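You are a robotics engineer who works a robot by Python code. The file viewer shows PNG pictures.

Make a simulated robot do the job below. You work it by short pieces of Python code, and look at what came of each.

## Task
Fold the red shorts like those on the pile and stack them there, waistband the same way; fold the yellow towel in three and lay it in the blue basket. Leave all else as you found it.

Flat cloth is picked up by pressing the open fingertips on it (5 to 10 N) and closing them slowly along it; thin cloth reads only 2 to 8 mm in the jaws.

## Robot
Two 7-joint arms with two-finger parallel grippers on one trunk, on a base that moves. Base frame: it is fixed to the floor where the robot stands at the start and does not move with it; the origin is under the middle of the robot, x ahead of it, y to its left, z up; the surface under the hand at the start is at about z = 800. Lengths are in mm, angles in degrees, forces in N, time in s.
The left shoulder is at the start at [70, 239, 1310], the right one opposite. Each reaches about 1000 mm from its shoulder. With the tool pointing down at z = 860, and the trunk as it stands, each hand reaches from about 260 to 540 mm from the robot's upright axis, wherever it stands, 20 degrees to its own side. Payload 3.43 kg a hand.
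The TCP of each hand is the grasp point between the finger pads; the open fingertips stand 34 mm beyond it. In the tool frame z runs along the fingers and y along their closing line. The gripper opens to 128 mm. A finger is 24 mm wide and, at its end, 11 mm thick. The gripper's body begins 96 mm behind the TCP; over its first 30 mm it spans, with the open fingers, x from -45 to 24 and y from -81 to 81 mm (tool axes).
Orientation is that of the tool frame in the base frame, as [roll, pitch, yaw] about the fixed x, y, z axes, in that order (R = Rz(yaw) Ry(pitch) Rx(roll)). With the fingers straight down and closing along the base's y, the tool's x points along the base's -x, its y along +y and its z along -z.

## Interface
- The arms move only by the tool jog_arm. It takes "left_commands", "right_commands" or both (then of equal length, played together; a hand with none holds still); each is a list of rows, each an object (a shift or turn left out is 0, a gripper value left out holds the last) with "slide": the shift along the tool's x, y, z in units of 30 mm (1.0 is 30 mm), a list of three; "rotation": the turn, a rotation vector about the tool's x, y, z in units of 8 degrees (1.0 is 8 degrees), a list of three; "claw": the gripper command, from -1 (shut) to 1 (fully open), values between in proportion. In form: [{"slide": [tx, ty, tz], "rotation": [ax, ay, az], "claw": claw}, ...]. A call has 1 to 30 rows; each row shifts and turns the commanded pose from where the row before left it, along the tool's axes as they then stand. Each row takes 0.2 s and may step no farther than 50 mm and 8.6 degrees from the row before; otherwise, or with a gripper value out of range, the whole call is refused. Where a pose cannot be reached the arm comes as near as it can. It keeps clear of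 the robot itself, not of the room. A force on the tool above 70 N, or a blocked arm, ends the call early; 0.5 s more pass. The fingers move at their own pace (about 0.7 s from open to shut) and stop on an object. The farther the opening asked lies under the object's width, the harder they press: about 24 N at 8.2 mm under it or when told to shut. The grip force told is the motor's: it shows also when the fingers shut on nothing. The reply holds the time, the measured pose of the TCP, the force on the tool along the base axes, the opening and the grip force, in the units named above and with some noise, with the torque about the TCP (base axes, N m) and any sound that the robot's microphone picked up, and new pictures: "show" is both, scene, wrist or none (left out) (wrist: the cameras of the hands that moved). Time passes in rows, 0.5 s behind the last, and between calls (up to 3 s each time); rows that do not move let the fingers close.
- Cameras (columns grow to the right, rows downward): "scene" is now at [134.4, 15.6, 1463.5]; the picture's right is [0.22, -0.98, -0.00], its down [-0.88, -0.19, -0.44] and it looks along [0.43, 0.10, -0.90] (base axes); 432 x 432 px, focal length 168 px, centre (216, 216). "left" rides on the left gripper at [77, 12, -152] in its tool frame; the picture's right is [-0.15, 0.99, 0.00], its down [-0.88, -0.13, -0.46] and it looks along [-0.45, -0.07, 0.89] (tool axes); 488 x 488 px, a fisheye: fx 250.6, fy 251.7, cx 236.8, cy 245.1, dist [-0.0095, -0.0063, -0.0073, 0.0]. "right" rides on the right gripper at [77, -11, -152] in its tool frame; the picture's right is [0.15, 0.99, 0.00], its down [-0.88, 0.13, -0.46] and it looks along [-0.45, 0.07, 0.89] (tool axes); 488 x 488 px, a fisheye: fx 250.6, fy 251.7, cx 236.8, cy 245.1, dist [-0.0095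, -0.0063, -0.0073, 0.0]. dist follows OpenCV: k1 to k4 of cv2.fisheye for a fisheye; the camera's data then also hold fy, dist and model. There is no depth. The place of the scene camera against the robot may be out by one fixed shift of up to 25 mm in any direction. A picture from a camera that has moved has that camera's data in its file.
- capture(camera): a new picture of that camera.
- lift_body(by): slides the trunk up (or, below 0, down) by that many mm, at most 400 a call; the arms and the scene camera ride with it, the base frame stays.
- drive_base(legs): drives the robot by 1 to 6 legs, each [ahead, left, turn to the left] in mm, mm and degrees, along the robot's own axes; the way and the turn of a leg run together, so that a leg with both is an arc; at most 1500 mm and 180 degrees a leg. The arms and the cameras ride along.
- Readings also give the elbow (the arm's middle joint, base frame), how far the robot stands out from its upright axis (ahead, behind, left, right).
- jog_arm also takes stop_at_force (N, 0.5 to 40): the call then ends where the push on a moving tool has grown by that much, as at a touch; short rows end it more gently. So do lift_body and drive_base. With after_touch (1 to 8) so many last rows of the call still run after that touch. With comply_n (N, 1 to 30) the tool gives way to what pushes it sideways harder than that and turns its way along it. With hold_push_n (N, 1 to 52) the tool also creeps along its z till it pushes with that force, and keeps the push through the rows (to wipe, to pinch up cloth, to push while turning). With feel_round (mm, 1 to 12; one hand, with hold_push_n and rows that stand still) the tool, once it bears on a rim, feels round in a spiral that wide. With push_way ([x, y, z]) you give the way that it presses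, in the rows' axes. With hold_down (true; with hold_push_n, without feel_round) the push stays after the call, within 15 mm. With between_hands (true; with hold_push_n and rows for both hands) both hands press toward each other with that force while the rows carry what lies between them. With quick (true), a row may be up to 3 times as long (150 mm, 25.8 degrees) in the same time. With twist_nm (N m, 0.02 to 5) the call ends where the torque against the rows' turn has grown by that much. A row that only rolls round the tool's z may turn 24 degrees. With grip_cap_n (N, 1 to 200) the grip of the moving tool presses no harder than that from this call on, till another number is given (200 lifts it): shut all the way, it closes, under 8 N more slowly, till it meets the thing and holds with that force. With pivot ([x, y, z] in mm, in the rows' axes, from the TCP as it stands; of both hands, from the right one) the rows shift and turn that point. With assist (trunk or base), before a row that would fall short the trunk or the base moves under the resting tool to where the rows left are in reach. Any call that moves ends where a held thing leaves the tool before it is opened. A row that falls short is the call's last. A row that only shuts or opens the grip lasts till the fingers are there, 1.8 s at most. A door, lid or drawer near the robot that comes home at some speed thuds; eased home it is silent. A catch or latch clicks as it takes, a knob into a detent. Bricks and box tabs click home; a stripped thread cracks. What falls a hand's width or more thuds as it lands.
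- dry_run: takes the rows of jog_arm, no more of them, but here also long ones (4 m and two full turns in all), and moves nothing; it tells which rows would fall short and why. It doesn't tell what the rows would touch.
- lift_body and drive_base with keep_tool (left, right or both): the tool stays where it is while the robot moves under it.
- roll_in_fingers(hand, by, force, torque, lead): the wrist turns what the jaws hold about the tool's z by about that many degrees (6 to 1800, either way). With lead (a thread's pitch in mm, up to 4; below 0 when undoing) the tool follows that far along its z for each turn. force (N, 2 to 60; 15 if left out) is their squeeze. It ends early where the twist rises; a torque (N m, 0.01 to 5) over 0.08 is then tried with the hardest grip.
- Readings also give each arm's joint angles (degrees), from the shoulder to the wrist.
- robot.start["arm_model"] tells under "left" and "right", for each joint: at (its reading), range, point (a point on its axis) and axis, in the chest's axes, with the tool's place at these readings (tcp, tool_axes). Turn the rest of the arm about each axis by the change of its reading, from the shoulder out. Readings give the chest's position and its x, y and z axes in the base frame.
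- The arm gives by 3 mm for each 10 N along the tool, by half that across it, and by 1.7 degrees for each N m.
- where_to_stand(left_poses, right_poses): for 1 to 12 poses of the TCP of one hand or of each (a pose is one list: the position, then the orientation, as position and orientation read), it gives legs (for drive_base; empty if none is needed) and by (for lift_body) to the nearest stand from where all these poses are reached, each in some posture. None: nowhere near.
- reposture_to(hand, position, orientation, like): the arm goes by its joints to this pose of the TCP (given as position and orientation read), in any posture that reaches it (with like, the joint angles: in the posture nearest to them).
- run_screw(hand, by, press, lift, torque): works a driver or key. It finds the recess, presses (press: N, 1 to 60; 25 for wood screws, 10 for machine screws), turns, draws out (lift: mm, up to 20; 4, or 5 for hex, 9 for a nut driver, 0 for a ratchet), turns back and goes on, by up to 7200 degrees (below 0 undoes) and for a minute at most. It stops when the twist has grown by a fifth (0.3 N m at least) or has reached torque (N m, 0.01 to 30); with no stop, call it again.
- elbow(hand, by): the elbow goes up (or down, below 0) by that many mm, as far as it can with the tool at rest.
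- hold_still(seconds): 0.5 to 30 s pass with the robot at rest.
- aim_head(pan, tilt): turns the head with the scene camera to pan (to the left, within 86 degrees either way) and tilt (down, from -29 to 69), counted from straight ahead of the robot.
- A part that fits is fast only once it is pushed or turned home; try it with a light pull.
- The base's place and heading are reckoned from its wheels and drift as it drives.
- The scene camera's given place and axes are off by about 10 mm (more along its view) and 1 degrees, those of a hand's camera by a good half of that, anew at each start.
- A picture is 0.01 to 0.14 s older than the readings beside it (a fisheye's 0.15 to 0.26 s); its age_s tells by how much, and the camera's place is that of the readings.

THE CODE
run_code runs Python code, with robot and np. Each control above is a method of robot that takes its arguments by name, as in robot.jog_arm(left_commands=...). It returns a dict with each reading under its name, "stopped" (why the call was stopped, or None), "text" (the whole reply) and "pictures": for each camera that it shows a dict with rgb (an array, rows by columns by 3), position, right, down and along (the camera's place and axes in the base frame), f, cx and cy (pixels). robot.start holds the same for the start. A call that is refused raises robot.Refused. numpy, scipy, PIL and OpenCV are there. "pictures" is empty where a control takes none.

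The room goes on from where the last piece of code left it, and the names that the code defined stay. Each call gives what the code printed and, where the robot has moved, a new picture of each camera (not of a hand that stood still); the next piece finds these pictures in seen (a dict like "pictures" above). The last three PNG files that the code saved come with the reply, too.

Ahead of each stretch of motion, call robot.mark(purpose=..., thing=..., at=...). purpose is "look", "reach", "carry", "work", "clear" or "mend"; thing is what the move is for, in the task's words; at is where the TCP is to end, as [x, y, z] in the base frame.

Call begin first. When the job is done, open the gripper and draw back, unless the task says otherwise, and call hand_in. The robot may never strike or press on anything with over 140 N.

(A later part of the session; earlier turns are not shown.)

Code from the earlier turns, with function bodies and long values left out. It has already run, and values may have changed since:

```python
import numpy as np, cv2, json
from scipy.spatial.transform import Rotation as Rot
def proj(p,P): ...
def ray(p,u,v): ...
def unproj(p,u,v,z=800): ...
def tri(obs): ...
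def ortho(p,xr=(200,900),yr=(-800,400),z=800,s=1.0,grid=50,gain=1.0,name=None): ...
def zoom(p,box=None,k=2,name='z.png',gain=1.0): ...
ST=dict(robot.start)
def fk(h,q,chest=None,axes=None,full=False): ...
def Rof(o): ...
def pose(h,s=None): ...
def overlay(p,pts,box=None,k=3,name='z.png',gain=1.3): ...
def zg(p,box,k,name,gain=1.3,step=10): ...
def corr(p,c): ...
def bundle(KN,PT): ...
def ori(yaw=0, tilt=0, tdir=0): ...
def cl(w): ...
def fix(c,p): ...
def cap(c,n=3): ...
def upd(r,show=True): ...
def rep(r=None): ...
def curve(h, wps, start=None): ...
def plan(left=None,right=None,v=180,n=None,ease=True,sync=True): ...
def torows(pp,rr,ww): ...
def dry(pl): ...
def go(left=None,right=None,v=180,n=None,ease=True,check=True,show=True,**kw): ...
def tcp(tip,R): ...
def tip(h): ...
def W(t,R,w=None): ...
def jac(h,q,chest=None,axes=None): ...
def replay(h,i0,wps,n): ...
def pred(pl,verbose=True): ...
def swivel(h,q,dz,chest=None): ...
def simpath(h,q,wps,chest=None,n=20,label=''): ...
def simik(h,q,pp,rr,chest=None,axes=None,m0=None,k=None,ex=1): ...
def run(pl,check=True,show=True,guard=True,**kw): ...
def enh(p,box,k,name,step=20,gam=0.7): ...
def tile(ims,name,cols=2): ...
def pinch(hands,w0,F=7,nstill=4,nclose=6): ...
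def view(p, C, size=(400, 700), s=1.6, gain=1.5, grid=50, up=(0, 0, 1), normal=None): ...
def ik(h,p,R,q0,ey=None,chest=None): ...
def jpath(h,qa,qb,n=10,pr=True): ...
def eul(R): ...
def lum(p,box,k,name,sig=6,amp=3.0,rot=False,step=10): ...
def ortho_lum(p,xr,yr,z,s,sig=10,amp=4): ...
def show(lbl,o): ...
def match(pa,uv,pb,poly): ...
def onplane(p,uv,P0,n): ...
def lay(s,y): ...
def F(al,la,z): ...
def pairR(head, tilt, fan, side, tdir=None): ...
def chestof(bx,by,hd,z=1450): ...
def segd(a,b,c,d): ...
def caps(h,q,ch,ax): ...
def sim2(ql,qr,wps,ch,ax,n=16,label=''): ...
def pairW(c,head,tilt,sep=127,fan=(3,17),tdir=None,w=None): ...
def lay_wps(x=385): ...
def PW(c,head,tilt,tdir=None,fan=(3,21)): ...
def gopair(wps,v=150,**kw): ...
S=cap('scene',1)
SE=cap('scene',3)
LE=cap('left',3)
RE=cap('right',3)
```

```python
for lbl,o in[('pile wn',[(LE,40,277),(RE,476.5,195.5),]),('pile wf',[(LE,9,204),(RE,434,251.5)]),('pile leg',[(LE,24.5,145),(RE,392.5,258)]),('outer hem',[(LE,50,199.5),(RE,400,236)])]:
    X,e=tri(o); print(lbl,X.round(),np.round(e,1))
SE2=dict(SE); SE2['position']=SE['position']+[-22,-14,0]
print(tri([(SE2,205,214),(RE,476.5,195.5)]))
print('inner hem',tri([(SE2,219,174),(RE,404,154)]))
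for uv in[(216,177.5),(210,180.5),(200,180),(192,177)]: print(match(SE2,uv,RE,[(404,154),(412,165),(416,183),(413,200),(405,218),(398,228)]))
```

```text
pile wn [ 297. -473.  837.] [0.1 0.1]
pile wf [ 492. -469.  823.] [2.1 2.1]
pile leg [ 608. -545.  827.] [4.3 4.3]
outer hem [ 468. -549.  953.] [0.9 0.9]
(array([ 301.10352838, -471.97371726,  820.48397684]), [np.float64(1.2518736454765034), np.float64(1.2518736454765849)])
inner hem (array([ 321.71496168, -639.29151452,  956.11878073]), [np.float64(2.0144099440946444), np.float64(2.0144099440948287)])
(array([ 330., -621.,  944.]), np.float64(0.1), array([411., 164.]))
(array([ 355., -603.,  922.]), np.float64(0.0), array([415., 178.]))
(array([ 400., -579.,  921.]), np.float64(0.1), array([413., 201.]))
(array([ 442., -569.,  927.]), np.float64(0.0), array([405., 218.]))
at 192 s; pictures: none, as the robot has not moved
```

```python
robot.mark(purpose='work',thing='red shorts (fold across on the pile)',at=list(PW([395,-735,1095],-87,44)[0][0]))
wps=[PW([388,-535,1320],-87,56),PW([388,-540,1268],-87,54),PW([390,-620,1205],-87,50),PW([396,-735,1098],-87,46)]
r=gopair(wps,v=110)
SF=cap('scene',2); LF=cap('left',2); RF=cap('right',2)
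tile([ortho(p,(250,680),(-820,-400),z=830,s=1.5,gain=1.7) for p in(LF,RF)],'a.png',2); zoom(SF,(140,110,270,230),7,'b.png',1.8)
```

```text
left elbow y -224.0 -113.0 zmin 1151.0 end [ 480. -224. 1151.] q [ 37.  25. -25.  96.  34. -72. -81.] margin [ 94.  48. 122.   5. 111.  16.  91.]
right elbow y -609.0 -569.0 zmin 1416.0 end [ -71. -609. 1416.] q [  87.    5. -114.   89.   32.  -63.   29.] margin [ 68.  18.  33.  26. 120.  11. 129.]
t 196.9 stopped None base [-19.7, -55.2, -69.5] chest [-14.4, -62.9, 1449.7] out [810.0, 300.0, 490.0, 320.0]
  left [454.5, -706.7, 1121.3] [134.0, 1.9, 0.7] F [1.4, -0.2, -1.4] w 8.0 g 7.3 elb [481.0, -223.0, 1153.0] q [36.9, 25.3, -25.5, 95.9, 34.1, -71.9, -80.4]
  right [325.3, -715.6, 1120.2] [-131.7, 14.3, -161.6] F [2.9, -0.1, 0.9] w 11.5 g 20.9 elb [-80.0, -610.0, 1400.0] q [84.8, 5.6, -110.6, 89.2, 30.2, -65.5, 26.5]
  > left joints allow a turn about the tool's z of: [190.0, -160.0]
  > right joints allow a turn about the tool's z of: [210.0, -230.0]
  > stops so far: 1
at 197 s; pictures: scene, right, left, a.png, b.png
```

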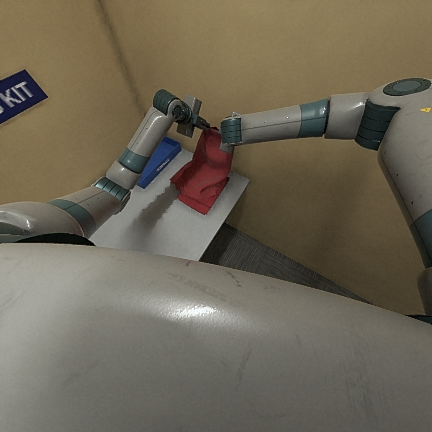

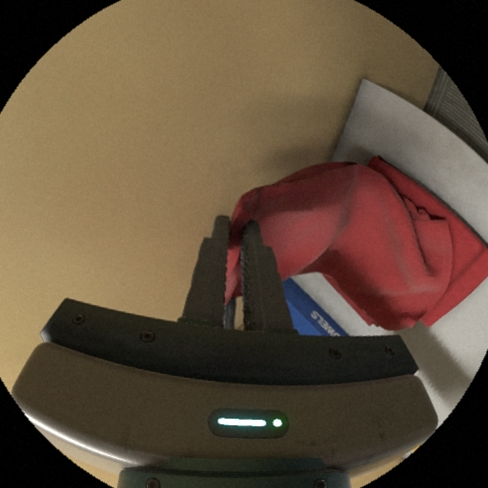

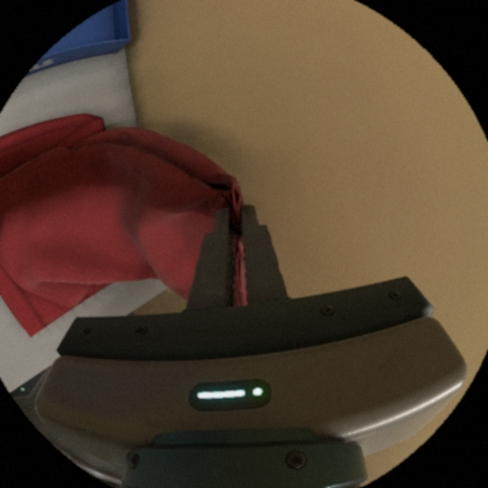

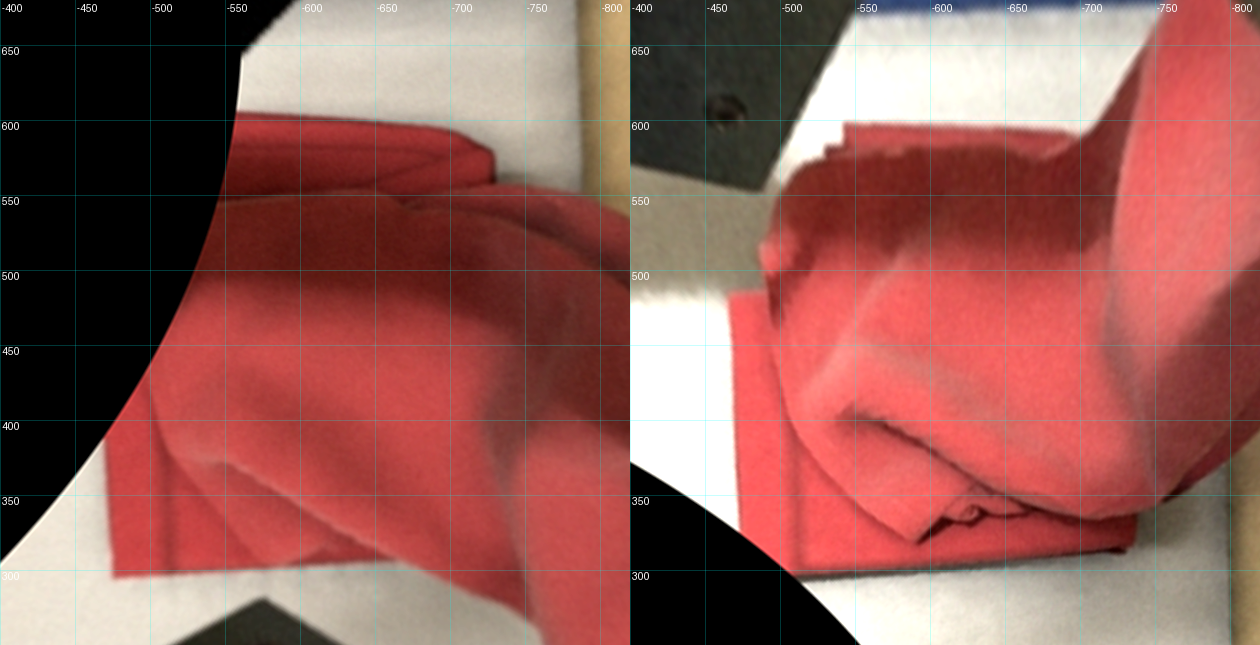

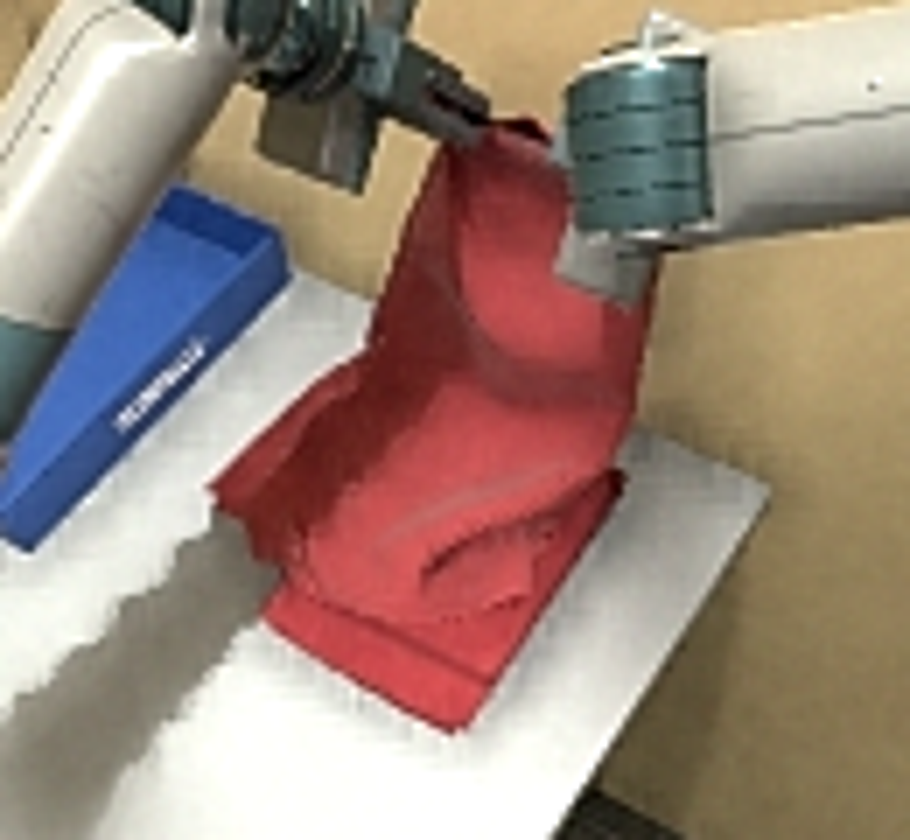

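```python
r=gopair([PW([394,-768,1135],-87,50)],v=70)
SF=cap('scene',2); LF=cap('left',2); RF=cap('right',2)
tile([ortho(p,(250,680),(-820,-400),z=830,s=1.5,gain=1.7) for p in(LF,RF)],'a.png',2); zoom(SF,(140,110,270,230),7,'b.png',1.8)
```

```text
left elbow y -250.0 -226.0 zmin 1154.0 end [ 477. -250. 1165.] q [ 41.  23. -25.  93.  33. -70. -81.] margin [103.  46. 121.  48. 130.  43.  91.]
right elbow y -615.0 -611.0 zmin 1402.0 end [ -84. -615. 1421.] q [  88.    7. -110.   88.   30.  -64.   24.] margin [ 82.  29.  37.  55. 134.  50. 146.]
t 198.8 stopped None base [-19.7, -55.2, -69.5] chest [-14.6, -62.9, 1450.3] out [840.0, 300.0, 480.0, 330.0]
  left [451.6, -739.6, 1156.4] [130.0, 2.1, 0.8] F [1.0, -0.1, -2.0] w 8.0 g 8.3 elb [472.0, -250.0, 1165.0] q [40.4, 22.7, -24.9, 93.2, 32.9, -70.2, -81.0]
  right [323.8, -747.7, 1154.8] [-128.5, 13.5, -160.8] F [2.9, 0.4, 0.2] w 11.5 g 21.1 elb [-87.0, -614.0, 1421.0] q [87.6, 6.7, -110.4, 87.8, 30.3, -64.1, 24.4]
  > left joints allow a turn about the tool's z of: [200.0, -150.0]
  > right joints allow a turn about the tool's z of: [220.0, -230.0]
  > stops so far: 1
at 199 s; pictures: scene, right, left, a.png, b.png
```

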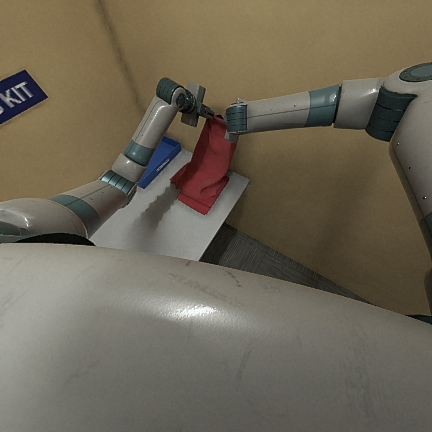

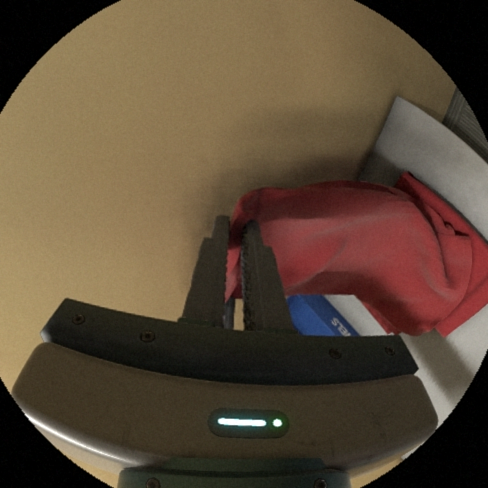

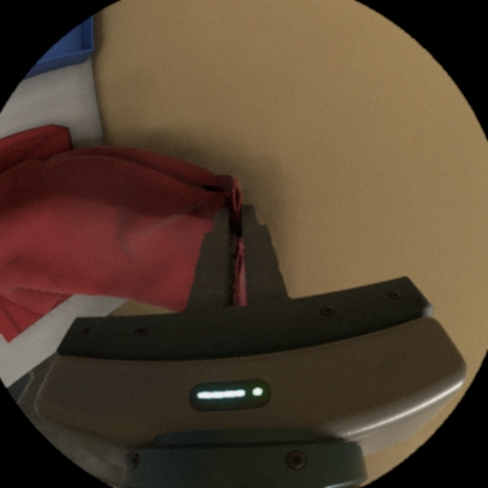

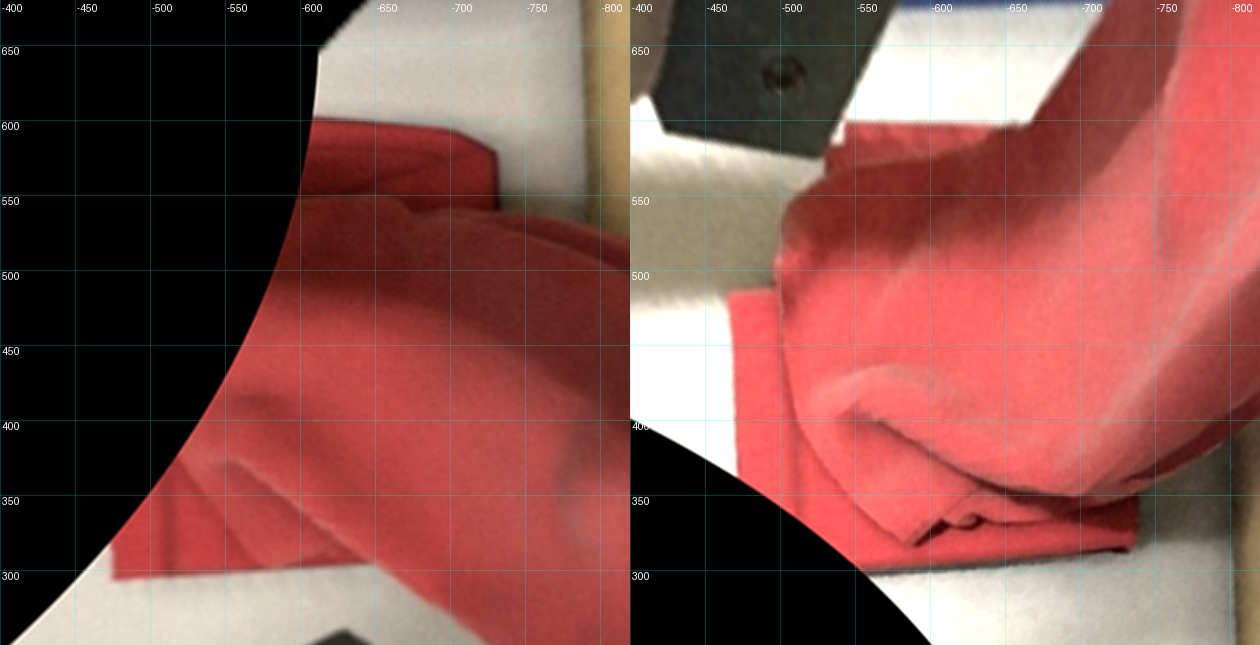

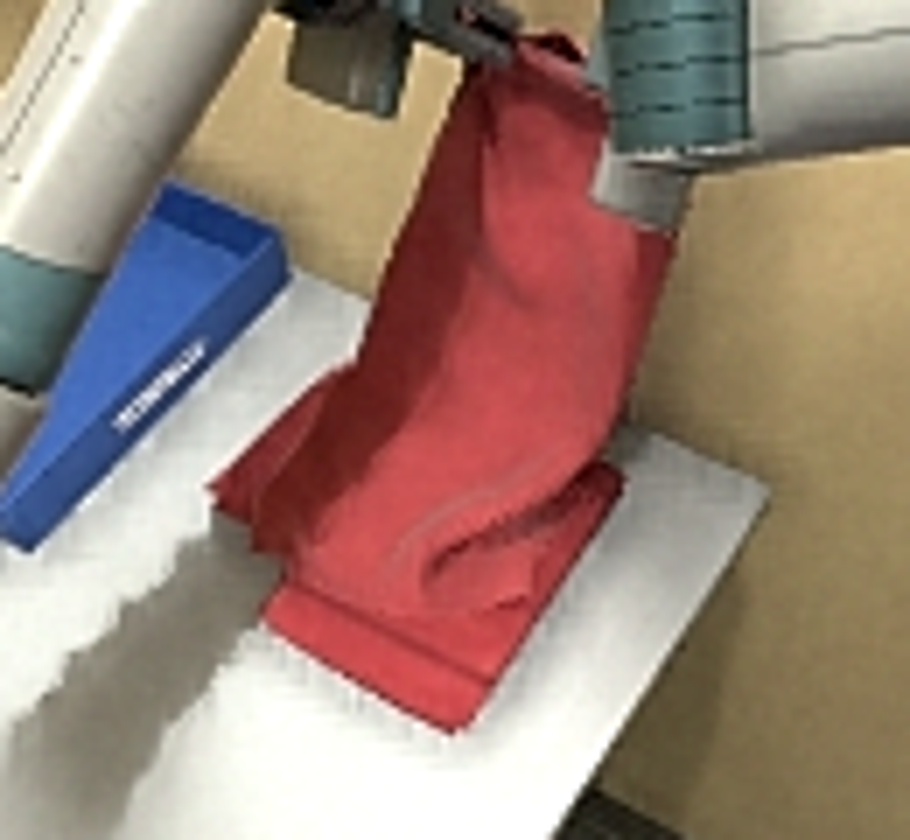

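```python
for y0,fan in[(-420,(8,18)),(-400,(10,16)),(-380,(12,14))]:
    wps=[PW([395,-660,1260],-87,52),PW([405,-520,1335],-87,50,fan=fan),PW([408,y0-15,1310],-87,46,fan=fan),PW([405,y0,1245],-87,44,fan=fan),PW([398,y0-110,1140],-87,44,fan=fan),PW([394,-690,1110],-87,46),PW([392,-766,1160],-87,52)]
    pl=plan(left=[w[0] for w in wps],right=[w[1] for w in wps],v=150); pred(pl); print(y0,dry(pl)[:200])
```

```text
left elbow y -255.0 2.0 zmin 1129.0 end [ 465. -255. 1159.] q [ 40.  21. -21.  96.  32. -73. -83.] margin [ 76.  44. 122.   1.  89.  17.  89.]
right elbow y -616.0 -506.0 zmin 1428.0 end [ -69. -610. 1477.] q [  96.    4. -119.   91.   33.  -62.   33.] margin [ 60.   4.  28.  29. 101.  15. 115.]
-420 every row is in reach
left elbow y -257.0 16.0 zmin 1120.0 end [ 455. -257. 1154.] q [ 39.  19. -19.  96.  31. -74. -85.] margin [ 72.  42. 122.   0.  85.  18.  87.]
right elbow y -616.0 -483.0 zmin 1428.0 end [ -68. -609. 1479.] q [  96.    4. -119.   91.   33.  -62.   33.] margin [ 57.   1.  28.  30.  97.  15. 113.]
-400 every row is in reach
left elbow y -260.0 31.0 zmin 1113.0 end [ 447. -260. 1150.] q [ 39.  18. -17.  96.  30. -75. -86.] margin [ 68.  41. 122.   0.  80.  18.  86.]
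right elbow y -616.0 -460.0 zmin 1428.0 end [ -68. -609. 1479.] q [  96.    4. -119.   91.   33.  -62.   33.] margin [ 55.  -3.  28.  32.  93.  14. 111.]
-380 every row is in reach
at 199 s; pictures: scene
```

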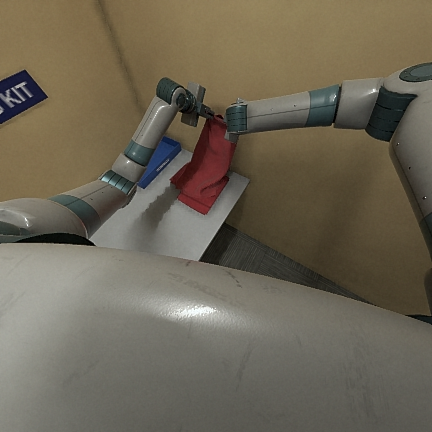

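```python
y0,fan=-400,(10,16)
robot.mark(purpose='mend',thing='red shorts (tuck in the legs)',at=list(PW([392,-766,1160],-87,52)[0][0]))
wps=[PW([395,-650,1255],-87,52),PW([403,-520,1325],-87,50,fan=fan),PW([405,y0-15,1305],-87,46,fan=fan),PW([402,y0,1240],-87,44,fan=fan),PW([396,y0-110,1135],-87,44,fan=fan),PW([392,-690,1105],-87,46),PW([390,-766,1155],-87,52)]
r=gopair(wps,v=150)
SF=cap('scene',2); LF=cap('left',2); RF=cap('right',2)
tile([ortho(p,(250,680),(-820,-400),z=830,s=1.5,gain=1.7) for p in(LF,RF)],'a.png',2); zoom(SF,(140,110,270,230),7,'b.png',1.8)
```

```text
left elbow y -256.0 17.0 zmin 1117.0 end [ 452. -256. 1150.] q [ 39.  19. -19.  96.  30. -74. -85.] margin [ 71.  42. 122.   0.  86.  18.  87.]
right elbow y -615.0 -485.0 zmin 1428.0 end [ -69. -610. 1477.] q [  96.    4. -120.   91.   33.  -62.   33.] margin [ 58.   1.  27.  30.  98.  14. 113.]
t 207.5 stopped None base [-19.7, -55.2, -69.5] chest [-14.5, -62.8, 1450.9] out [840.0, 300.0, 440.0, 310.0]
  left [447.8, -735.9, 1176.6] [127.9, 1.9, 0.7] F [0.9, -0.1, -2.3] w 8.0 g 7.3 elb [445.0, -256.0, 1149.0] q [38.3, 18.4, -17.9, 96.1, 29.8, -73.9, -85.7]
  right [318.8, -745.0, 1175.2] [-125.8, 12.6, -159.9] F [3.0, 0.1, 0.6] w 11.5 g 21.0 elb [-62.0, -604.0, 1496.0] q [98.4, 2.6, -124.3, 90.8, 33.2, -59.8, 37.7]
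  > left joints allow a turn about the tool's z of: [200.0, -130.0]
  > right joints allow a turn about the tool's z of: [220.0, -230.0]
  > stops so far: 1
at 208 s; pictures: scene, right, left, a.png, b.png
```

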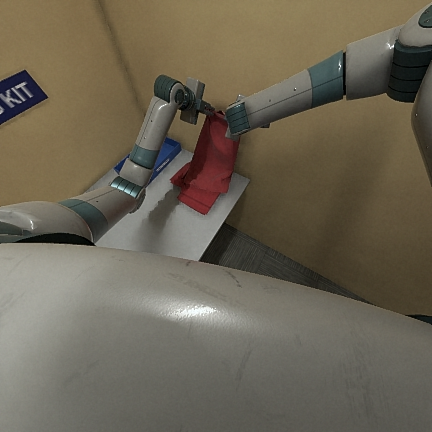

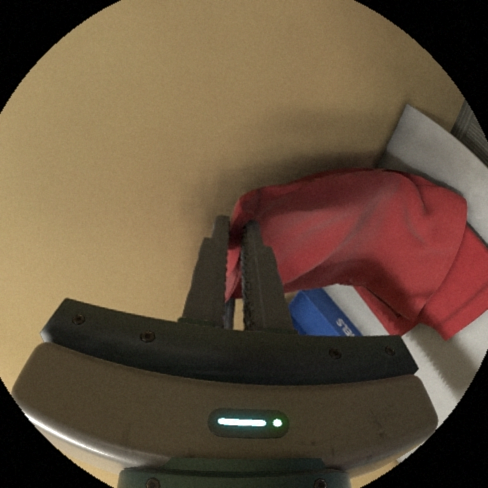

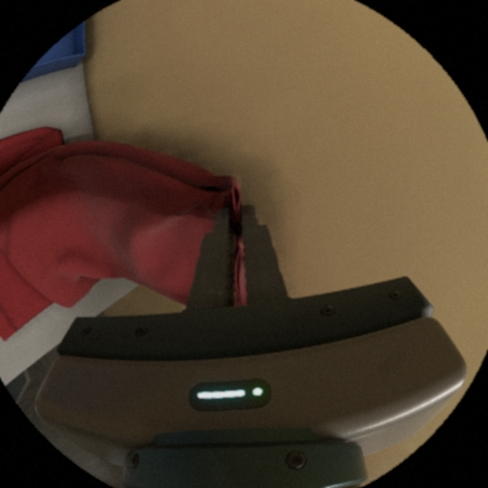

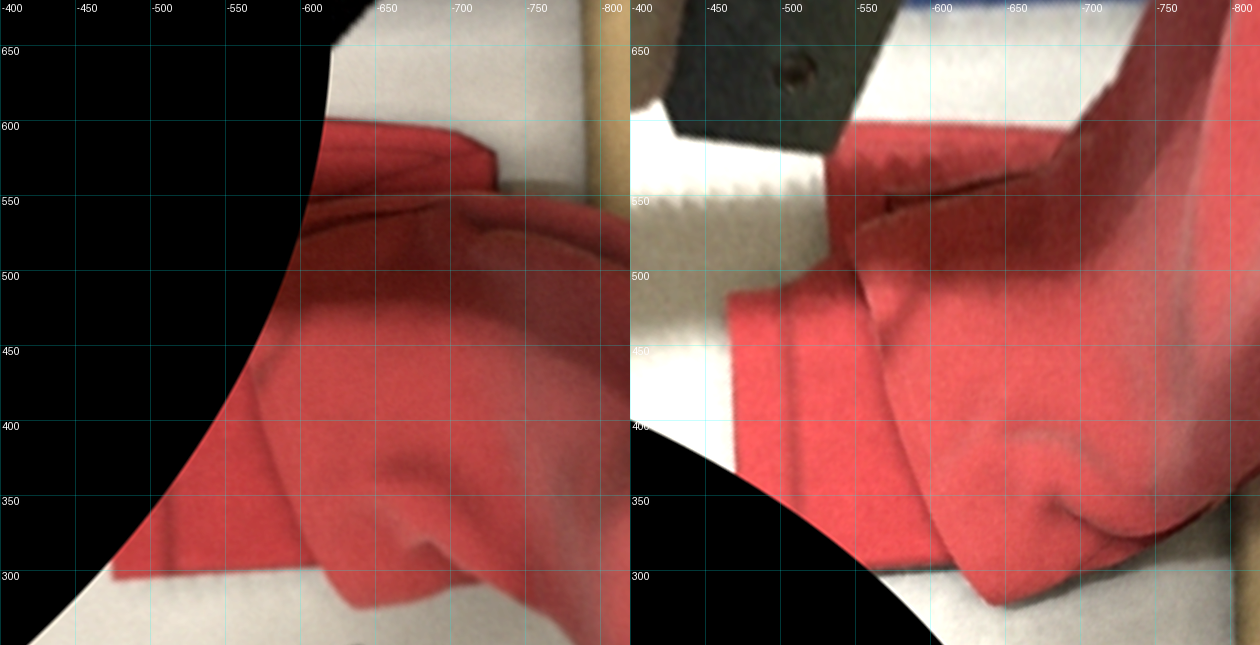

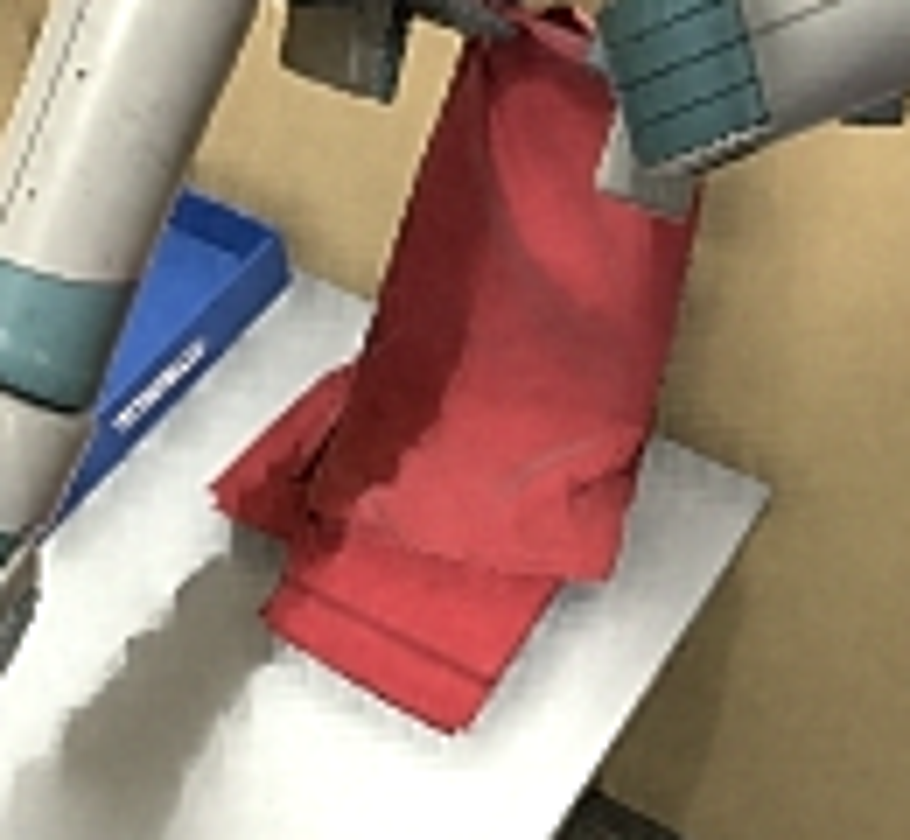

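```python
fan=(6,20); hd=-99
wps=[PW([398,-660,1260],-89,52),PW([420,-540,1322],-94,50,fan=fan),PW([434,-425,1305],hd,47,fan=fan,tdir=-92),PW([434,-408,1240],hd,45,fan=fan,tdir=-92),PW([418,-510,1135],hd,45,fan=fan,tdir=-94),PW([396,-650,1108],hd,46,tdir=-96),PW([386,-712,1148],hd,50,tdir=-96)]
pl=plan(left=[w[0] for w in wps],right=[w[1] for w in wps],v=150); pred(pl); print(dry(pl))
robot.mark(purpose='mend',thing='red shorts (legs slanted)',at=list(wps[-1][0][0]))
r=run(pl)
SF=cap('scene',2); LF=cap('left',2); RF=cap('right',2)
tile([ortho(p,(250,680),(-820,-400),z=830,s=1.5,gain=1.7) for p in(LF,RF)],'a.png',2); zoom(SF,(140,110,270,230),7,'b.png',1.8)
```

```text
left elbow y -255.0 7.0 zmin 1122.0 end [ 468. -228. 1144.] q [ 36.  22. -15. 100.  41. -77. -97.] margin [ 74.  42. 129.   6.  87.  16.  75.]
right elbow y -603.0 -456.0 zmin 1436.0 end [ -30. -594. 1466.] q [  94.   -1. -117.   95.   36.  -78.   45.] margin [ 55.  -4.  23.  36.  99.  16. 103.]
every row is in reach
t 216.9 stopped None base [-19.7, -55.2, -69.5] chest [-14.3, -62.4, 1448.6] out [800.0, 300.0, 470.0, 310.0]
  left [447.7, -695.1, 1169.6] [130.1, -0.4, -10.4] F [1.1, 0.1, -2.1] w 8.0 g 8.0 elb [461.0, -229.0, 1141.0] q [35.6, 21.6, -14.1, 99.8, 40.2, -78.1, -98.2]
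  right [320.1, -676.4, 1167.6] [-127.5, 15.5, -171.3] F [2.9, 0.2, 0.4] w 11.5 g 20.9 elb [-40.0, -597.0, 1446.0] q [91.4, 0.0, -114.0, 95.6, 34.0, -80.5, 42.2]
  > left joints allow a turn about the tool's z of: [200.0, -150.0]
  > right joints allow a turn about the tool's z of: [200.0, -240.0]
  > stops so far: 1
at 218 s; pictures: scene, right, left, a.png, b.png
```

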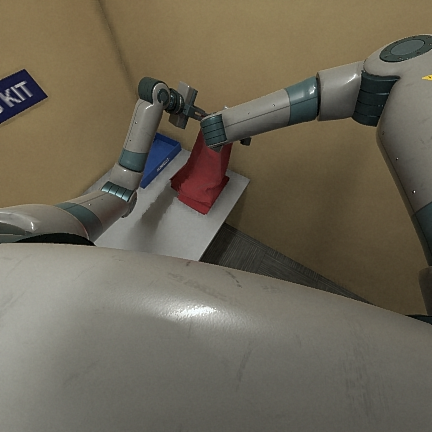

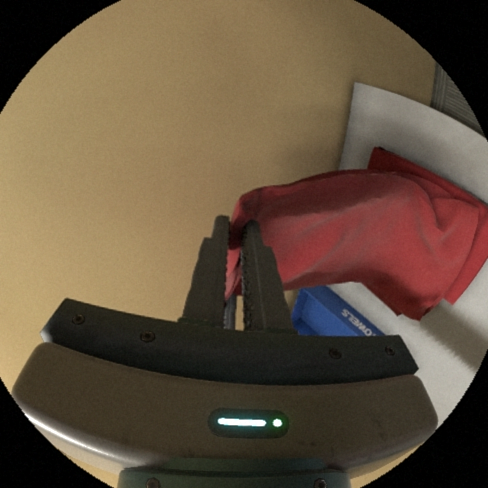

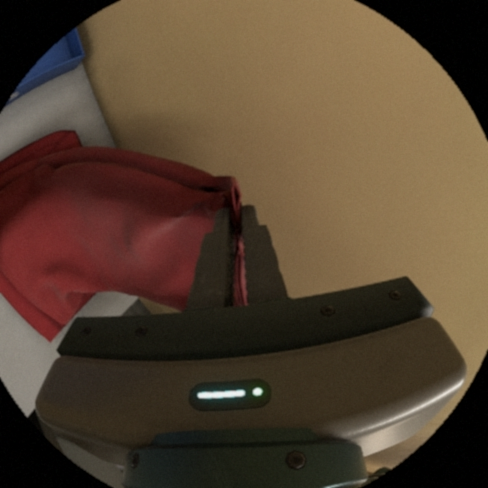

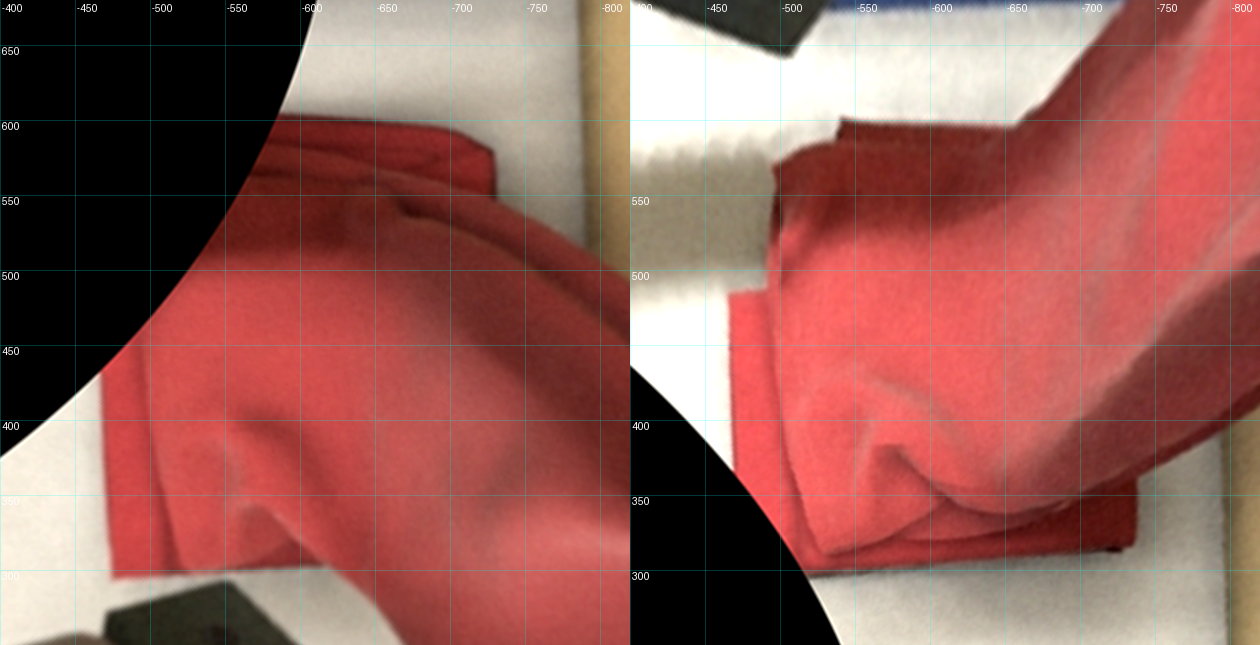

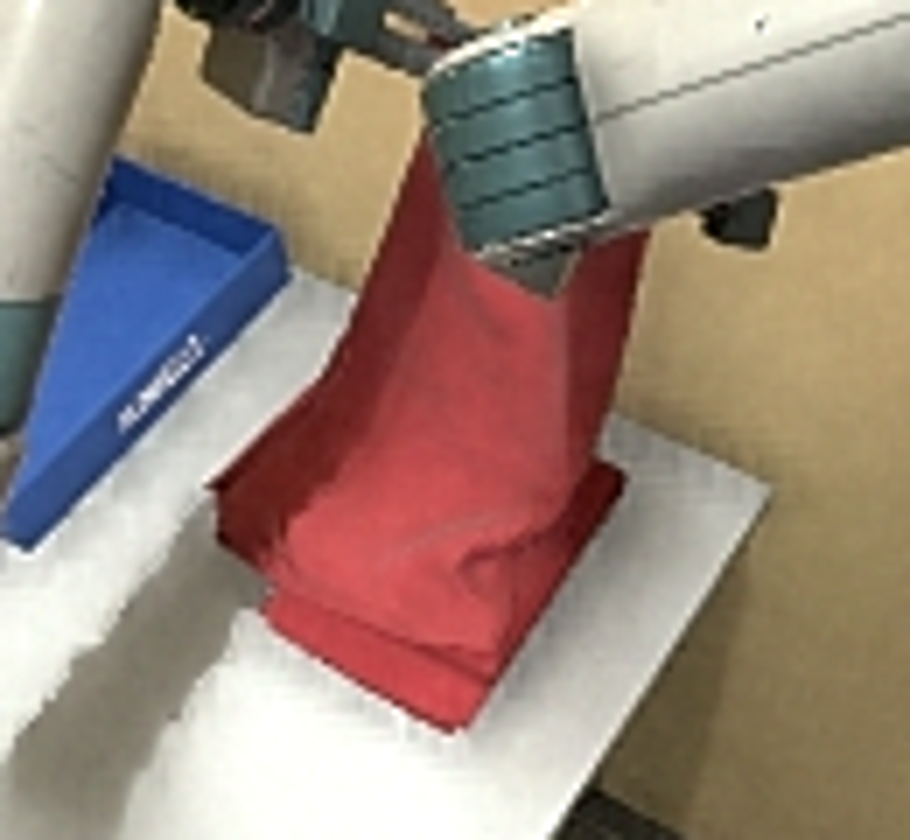

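```python
robot.mark(purpose='work',thing='red shorts (fold across on the pile)',at=list(PW([382,-497,880],-87,32)[0][0]))
wps=[PW([380,-742,1150],hd,50,tdir=-96),PW([380,-738,1088],-95,47,tdir=-93),PW([381,-645,1045],-90,42),PW([382,-555,975],-87,37),PW([382,-500,890],-87,32)]
r=gopair(wps,v=120)
SF=cap('scene',2); LF=cap('left',2); RF=cap('right',2)
tile([ortho(p,(250,680),(-820,-400),z=850,s=1.5,gain=1.7) for p in(LF,RF)],'a.png',2); zoom(SF,(140,130,270,250),7,'b.png',1.8)
```

```text
left elbow y -255.0 -17.0 zmin 1063.0 end [ 424.  -17. 1063.] q [  2.  27. -11. 110.  30. -73. -89.] margin [ 68.  41. 130.  30. 124.  34.  73.]
right elbow y -605.0 -544.0 zmin 1268.0 end [ -21. -544. 1268.] q [  67.   -5. -122.   93.   22.  -71.   48.] margin [ 78.  18.  25.  44. 130.  36. 124.]
t 223.3 stopped None base [-19.7, -55.2, -69.5] chest [-14.8, -60.5, 1450.3] out [590.0, 300.0, 500.0, 300.0]
  left [440.1, -480.1, 919.5] [148.0, 2.4, 1.4] F [0.8, -0.6, -1.1] w 8.0 g 7.5 elb [419.0, -19.0, 1065.0] q [2.3, 26.2, -11.4, 109.3, 29.2, -72.4, -89.5]
  right [311.0, -486.4, 917.4] [-146.4, 17.8, -165.8] F [2.2, -0.4, 1.6] w 11.5 g 21.5 elb [-23.0, -544.0, 1270.0] q [67.2, -5.0, -122.4, 92.5, 22.6, -70.4, 48.8]
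  > left joints allow a turn about the tool's z of: [190.0, -120.0]
  > right joints allow a turn about the tool's z of: [190.0, -240.0]
  > stops so far: 1
at 224 s; pictures: scene, right, left, a.png, b.png
```

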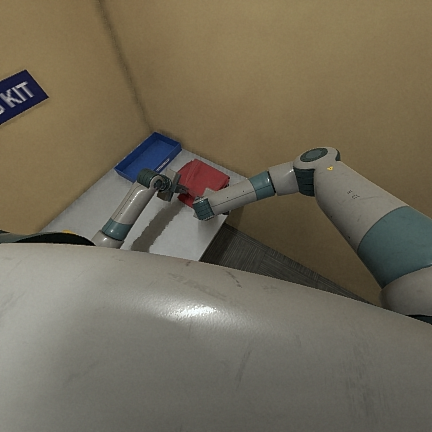

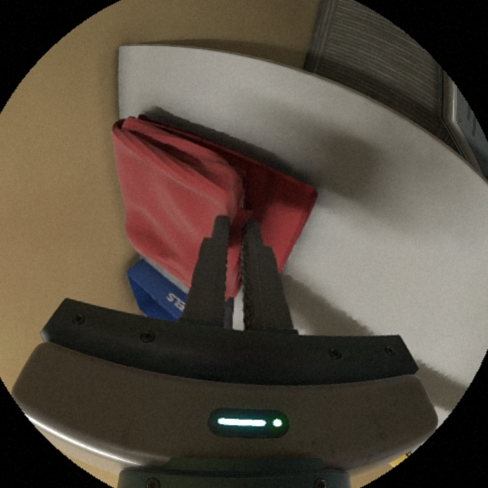

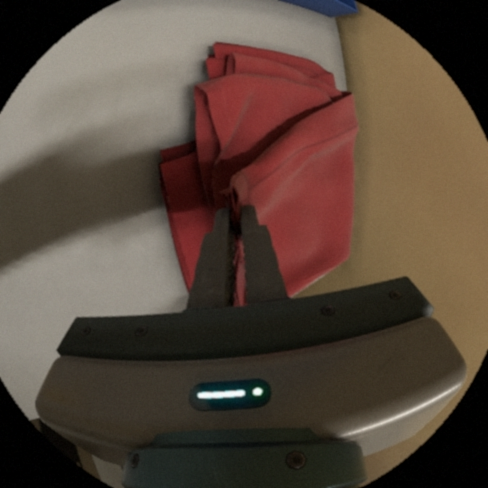

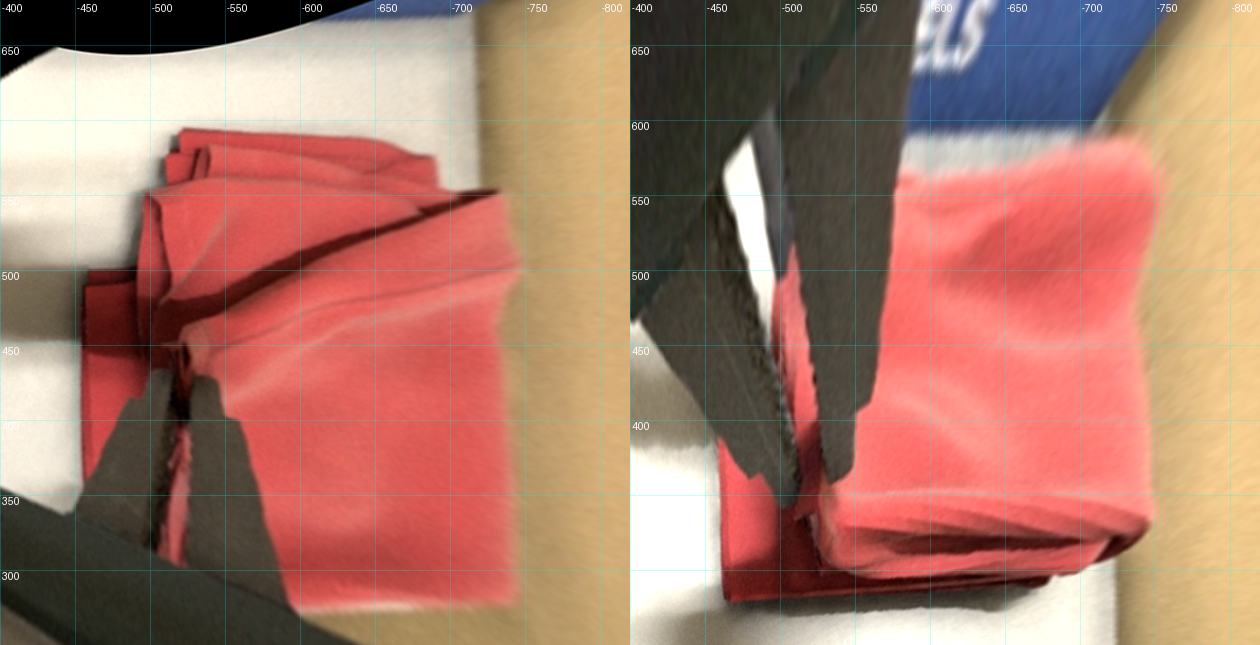

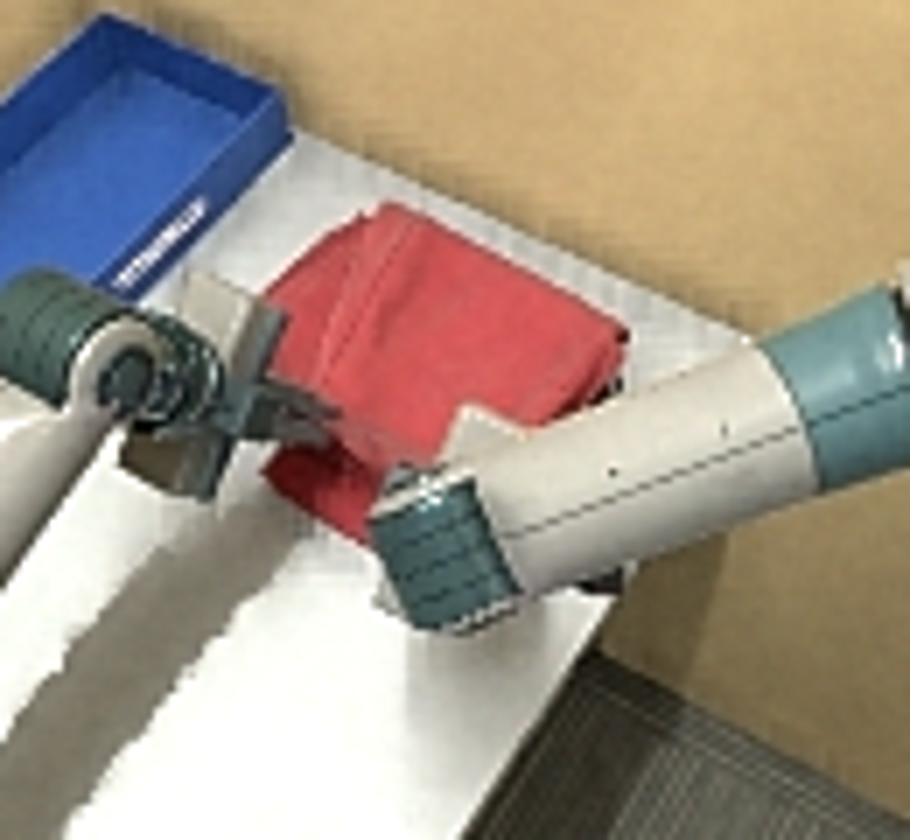

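```python
r=gopair([PW([383,-494,848],-87,32)],v=70)
Rl=pose('left')[1]; Rr=pose('right')[1]; tl=tip('left'); tr=tip('right')
robot.mark(purpose='clear',thing='red shorts',at=list(tcp(tl+[15,60,110],Rl)))
wl=[W(tl+[0,1,2],Rl,30),W(tl+[0,14,10],Rl,36),W(tl+[3,42,45],Rl,36),W(tl+[25,70,120],Rl,36)]
wr=[W(tr+[0,1,2],Rr,32),W(tr+[0,14,10],Rr,38),W(tr+[-6,42,45],Rr,38),W(tr+[-25,70,120],Rr,38)]
r=go(left=wl[:1],right=wr[:1],n=3,ease=False,show=False)
r=go(left=wl[1:],right=wr[1:],v=110)
SF=cap('scene',3); LF=cap('left',3); RF=cap('right',3)
tile([ortho(p,(250,680),(-820,-400),z=845,s=1.5,gain=1.7) for p in(LF,RF)],'a.png',2); zoom(SF,(140,130,270,250),7,'b.png',1.8)
```

```text
left elbow y -18.0 -8.0 zmin 1060.0 end [ 411.   -8. 1060.] q [  0.  25. -12. 104.  29. -66. -92.] margin [ 66.  48. 135.  35. 135.  43.  80.]
right elbow y -541.0 -522.0 zmin 1236.0 end [ -24. -522. 1236.] q [  62.   -6. -123.   86.   19.  -68.   47.] margin [103.  17.  24.  52. 142.  45. 123.]
t 229.6 stopped None base [-19.7, -55.2, -69.5] chest [-14.9, -60.1, 1451.1] out [580.0, 300.0, 490.0, 300.0]
  left [441.3, -472.9, 876.5] [147.9, 2.4, 1.4] F [0.7, -0.5, -0.1] w 8.0 g 7.4 elb [407.0, -9.0, 1061.0] q [0.3, 25.2, -11.8, 103.9, 28.6, -65.9, -92.4]
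  right [313.1, -481.3, 874.9] [-146.0, 17.9, -165.1] F [1.4, 0.1, 1.7] w 11.5 g 21.3 elb [-19.0, -525.0, 1244.0] q [63.1, -6.5, -124.9, 86.2, 19.2, -67.0, 49.5]
  > left joints allow a turn about the tool's z of: [200.0, -120.0]
  > right joints allow a turn about the tool's z of: [190.0, -240.0]
  > stops so far: 1
t 233.3 stopped None base [-19.7, -55.2, -69.5] chest [-14.5, -59.6, 1451.4] out [550.0, 300.0, 570.0, 300.0]
  left [465.8, -402.4, 996.9] [147.7, 2.4, 1.4] F [1.2, -0.1, -0.4] w 36.0 g 0.1 elb [459.0, 49.0, 1099.0] q [-5.7, 35.1, -2.2, 124.9, 37.7, -79.0, -86.0]
  right [289.2, -411.0, 994.9] [-146.2, 17.6, -165.2] F [2.2, 0.0, 1.3] w 38.0 g 0.0 elb [-6.0, -545.0, 1294.0] q [70.2, -7.0, -119.0, 109.3, 25.5, -86.8, 53.1]
  > left joints allow a turn about the tool's z of: [130.0, -150.0]
  > right joints allow a turn about the tool's z of: [190.0, -250.0]
  > stops so far: 1
at 233 s; pictures: scene, right, left, a.png, b.png
```

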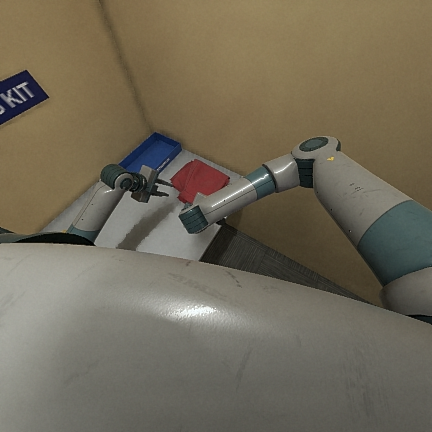

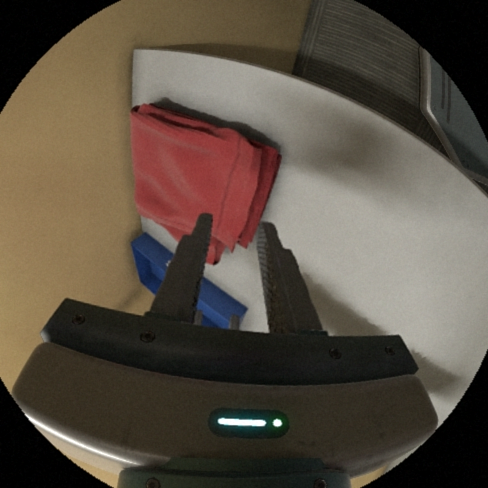

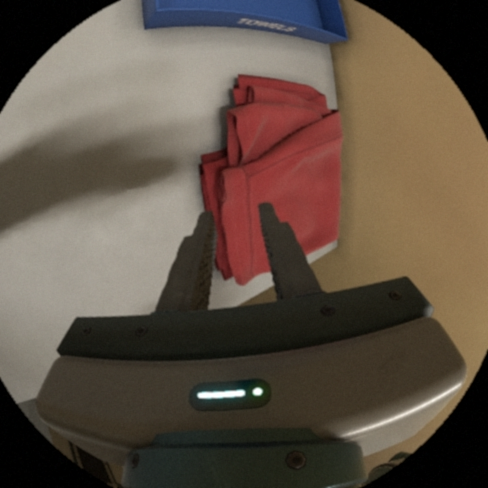

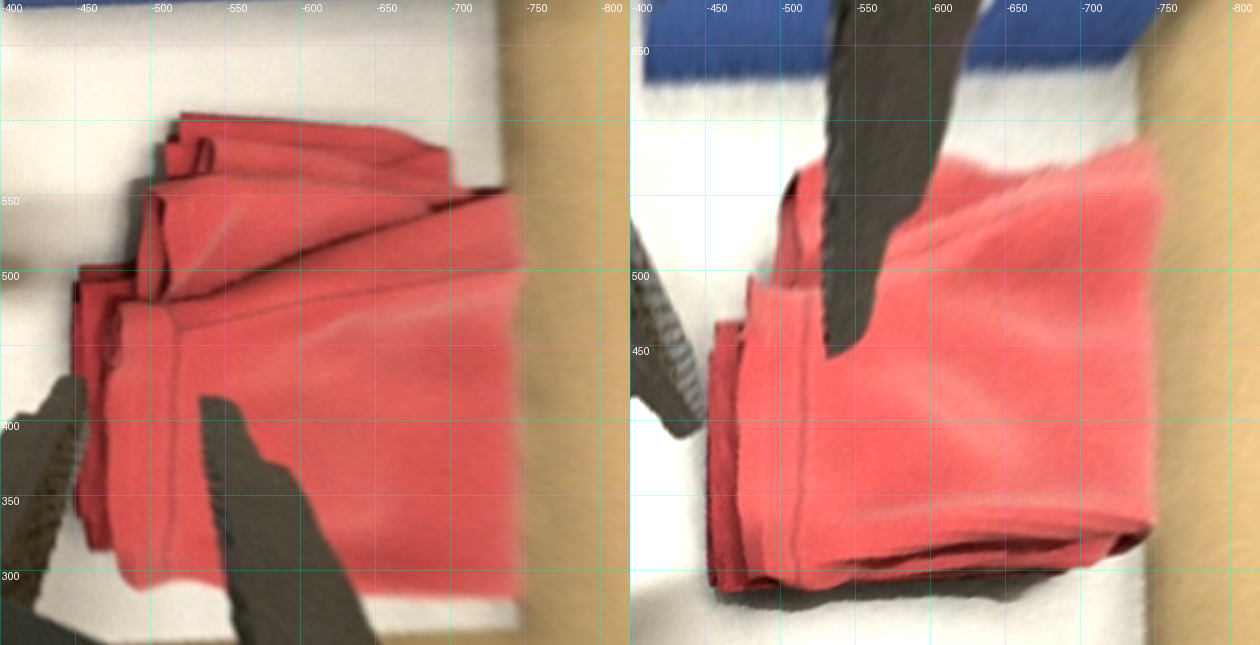

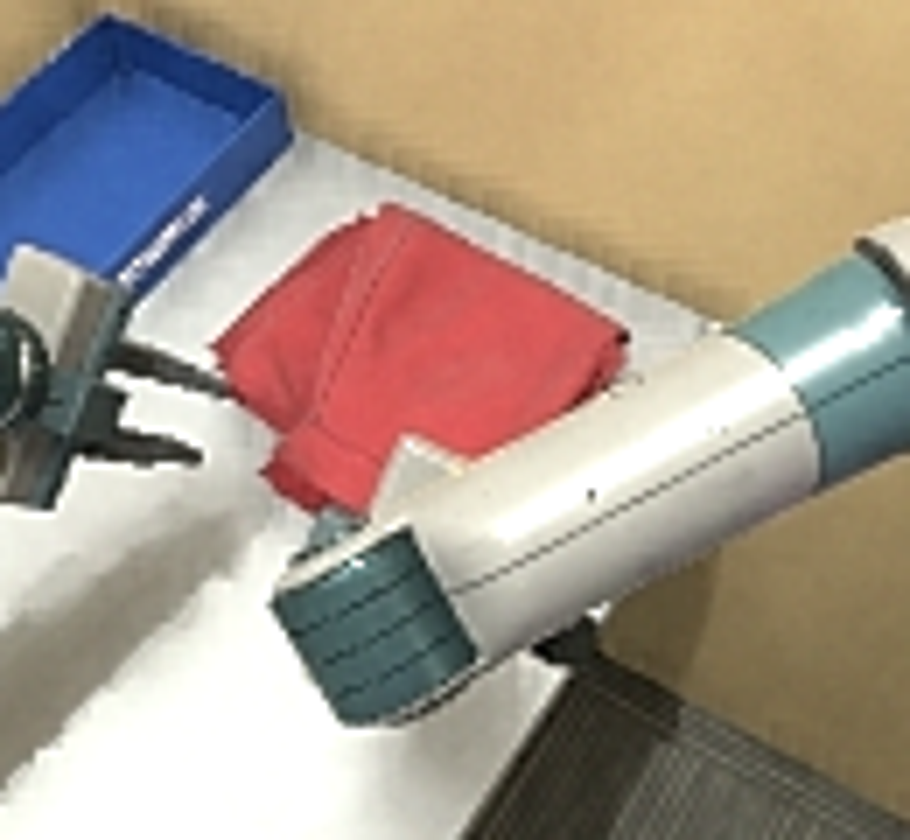

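```python
for lbl,a,b in[('waist outer',(222.5,171),(236,247)),('fold near',(339,241),(135,111)),('hem outer',(229,111),(228,249))]:
    X,e=tri([(LF,*a),(RF,*b)]); print(lbl,X.round(),np.round(e,1))
def arc(x,y,hd):
    bx,by,h0=ST['robot x, y, heading']; th=np.radians(hd-h0); d=Rot.from_euler('z',-h0,degrees=True).apply([x-bx,y-by,0])
    s,c=(np.sin(th)/th,(1-np.cos(th))/th) if abs(th)>1e-4 else (1,0); n=s*s+c*c
    return [float((s*d[0]+c*d[1])/n),float((-c*d[0]+s*d[1])/n),float(hd-h0)]
print(arc(35,-240,0))
robot.mark(purpose='reach',thing='yellow towel',at=[530,95,997])
r=upd(robot.drive_base(legs=[arc(35,-240,0)]))
S=cap('scene',4); ortho(S,(200,1000),(-850,420),s=1.0,name='a.png',gain=1.5)
```

```text
waist outer [ 477. -477.  846.] [3. 3.]
fold near [ 306. -696.  876.] [5.6 5.6]
hem outer [ 555. -515.  805.] [8.3 8.3]
[159.9040626129907, -128.38923755502563, 69.5]
t 236.6 stopped None base [37.6, -245.1, -1.5] chest [41.6, -240.2, 1451.5] out [550.0, 300.0, 570.0, 300.0]
  left [537.9, 78.7, 996.6] [147.7, 2.5, 69.6] F [0.5, 0.6, -0.7] w 36.0 g 0.0 elb [115.0, 240.0, 1099.0] q [-5.8, 35.1, -2.1, 124.9, 37.8, -78.9, -86.1]
  right [479.9, -88.5, 995.2] [-146.2, 17.6, -97.0] F [0.6, 1.8, 1.3] w 38.0 g 0.1 elb [495.0, -413.0, 1294.0] q [70.2, -7.1, -119.0, 109.4, 25.6, -87.0, 53.1]
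  > stops so far: 1
at 237 s; pictures: scene, right, left, a.png
```

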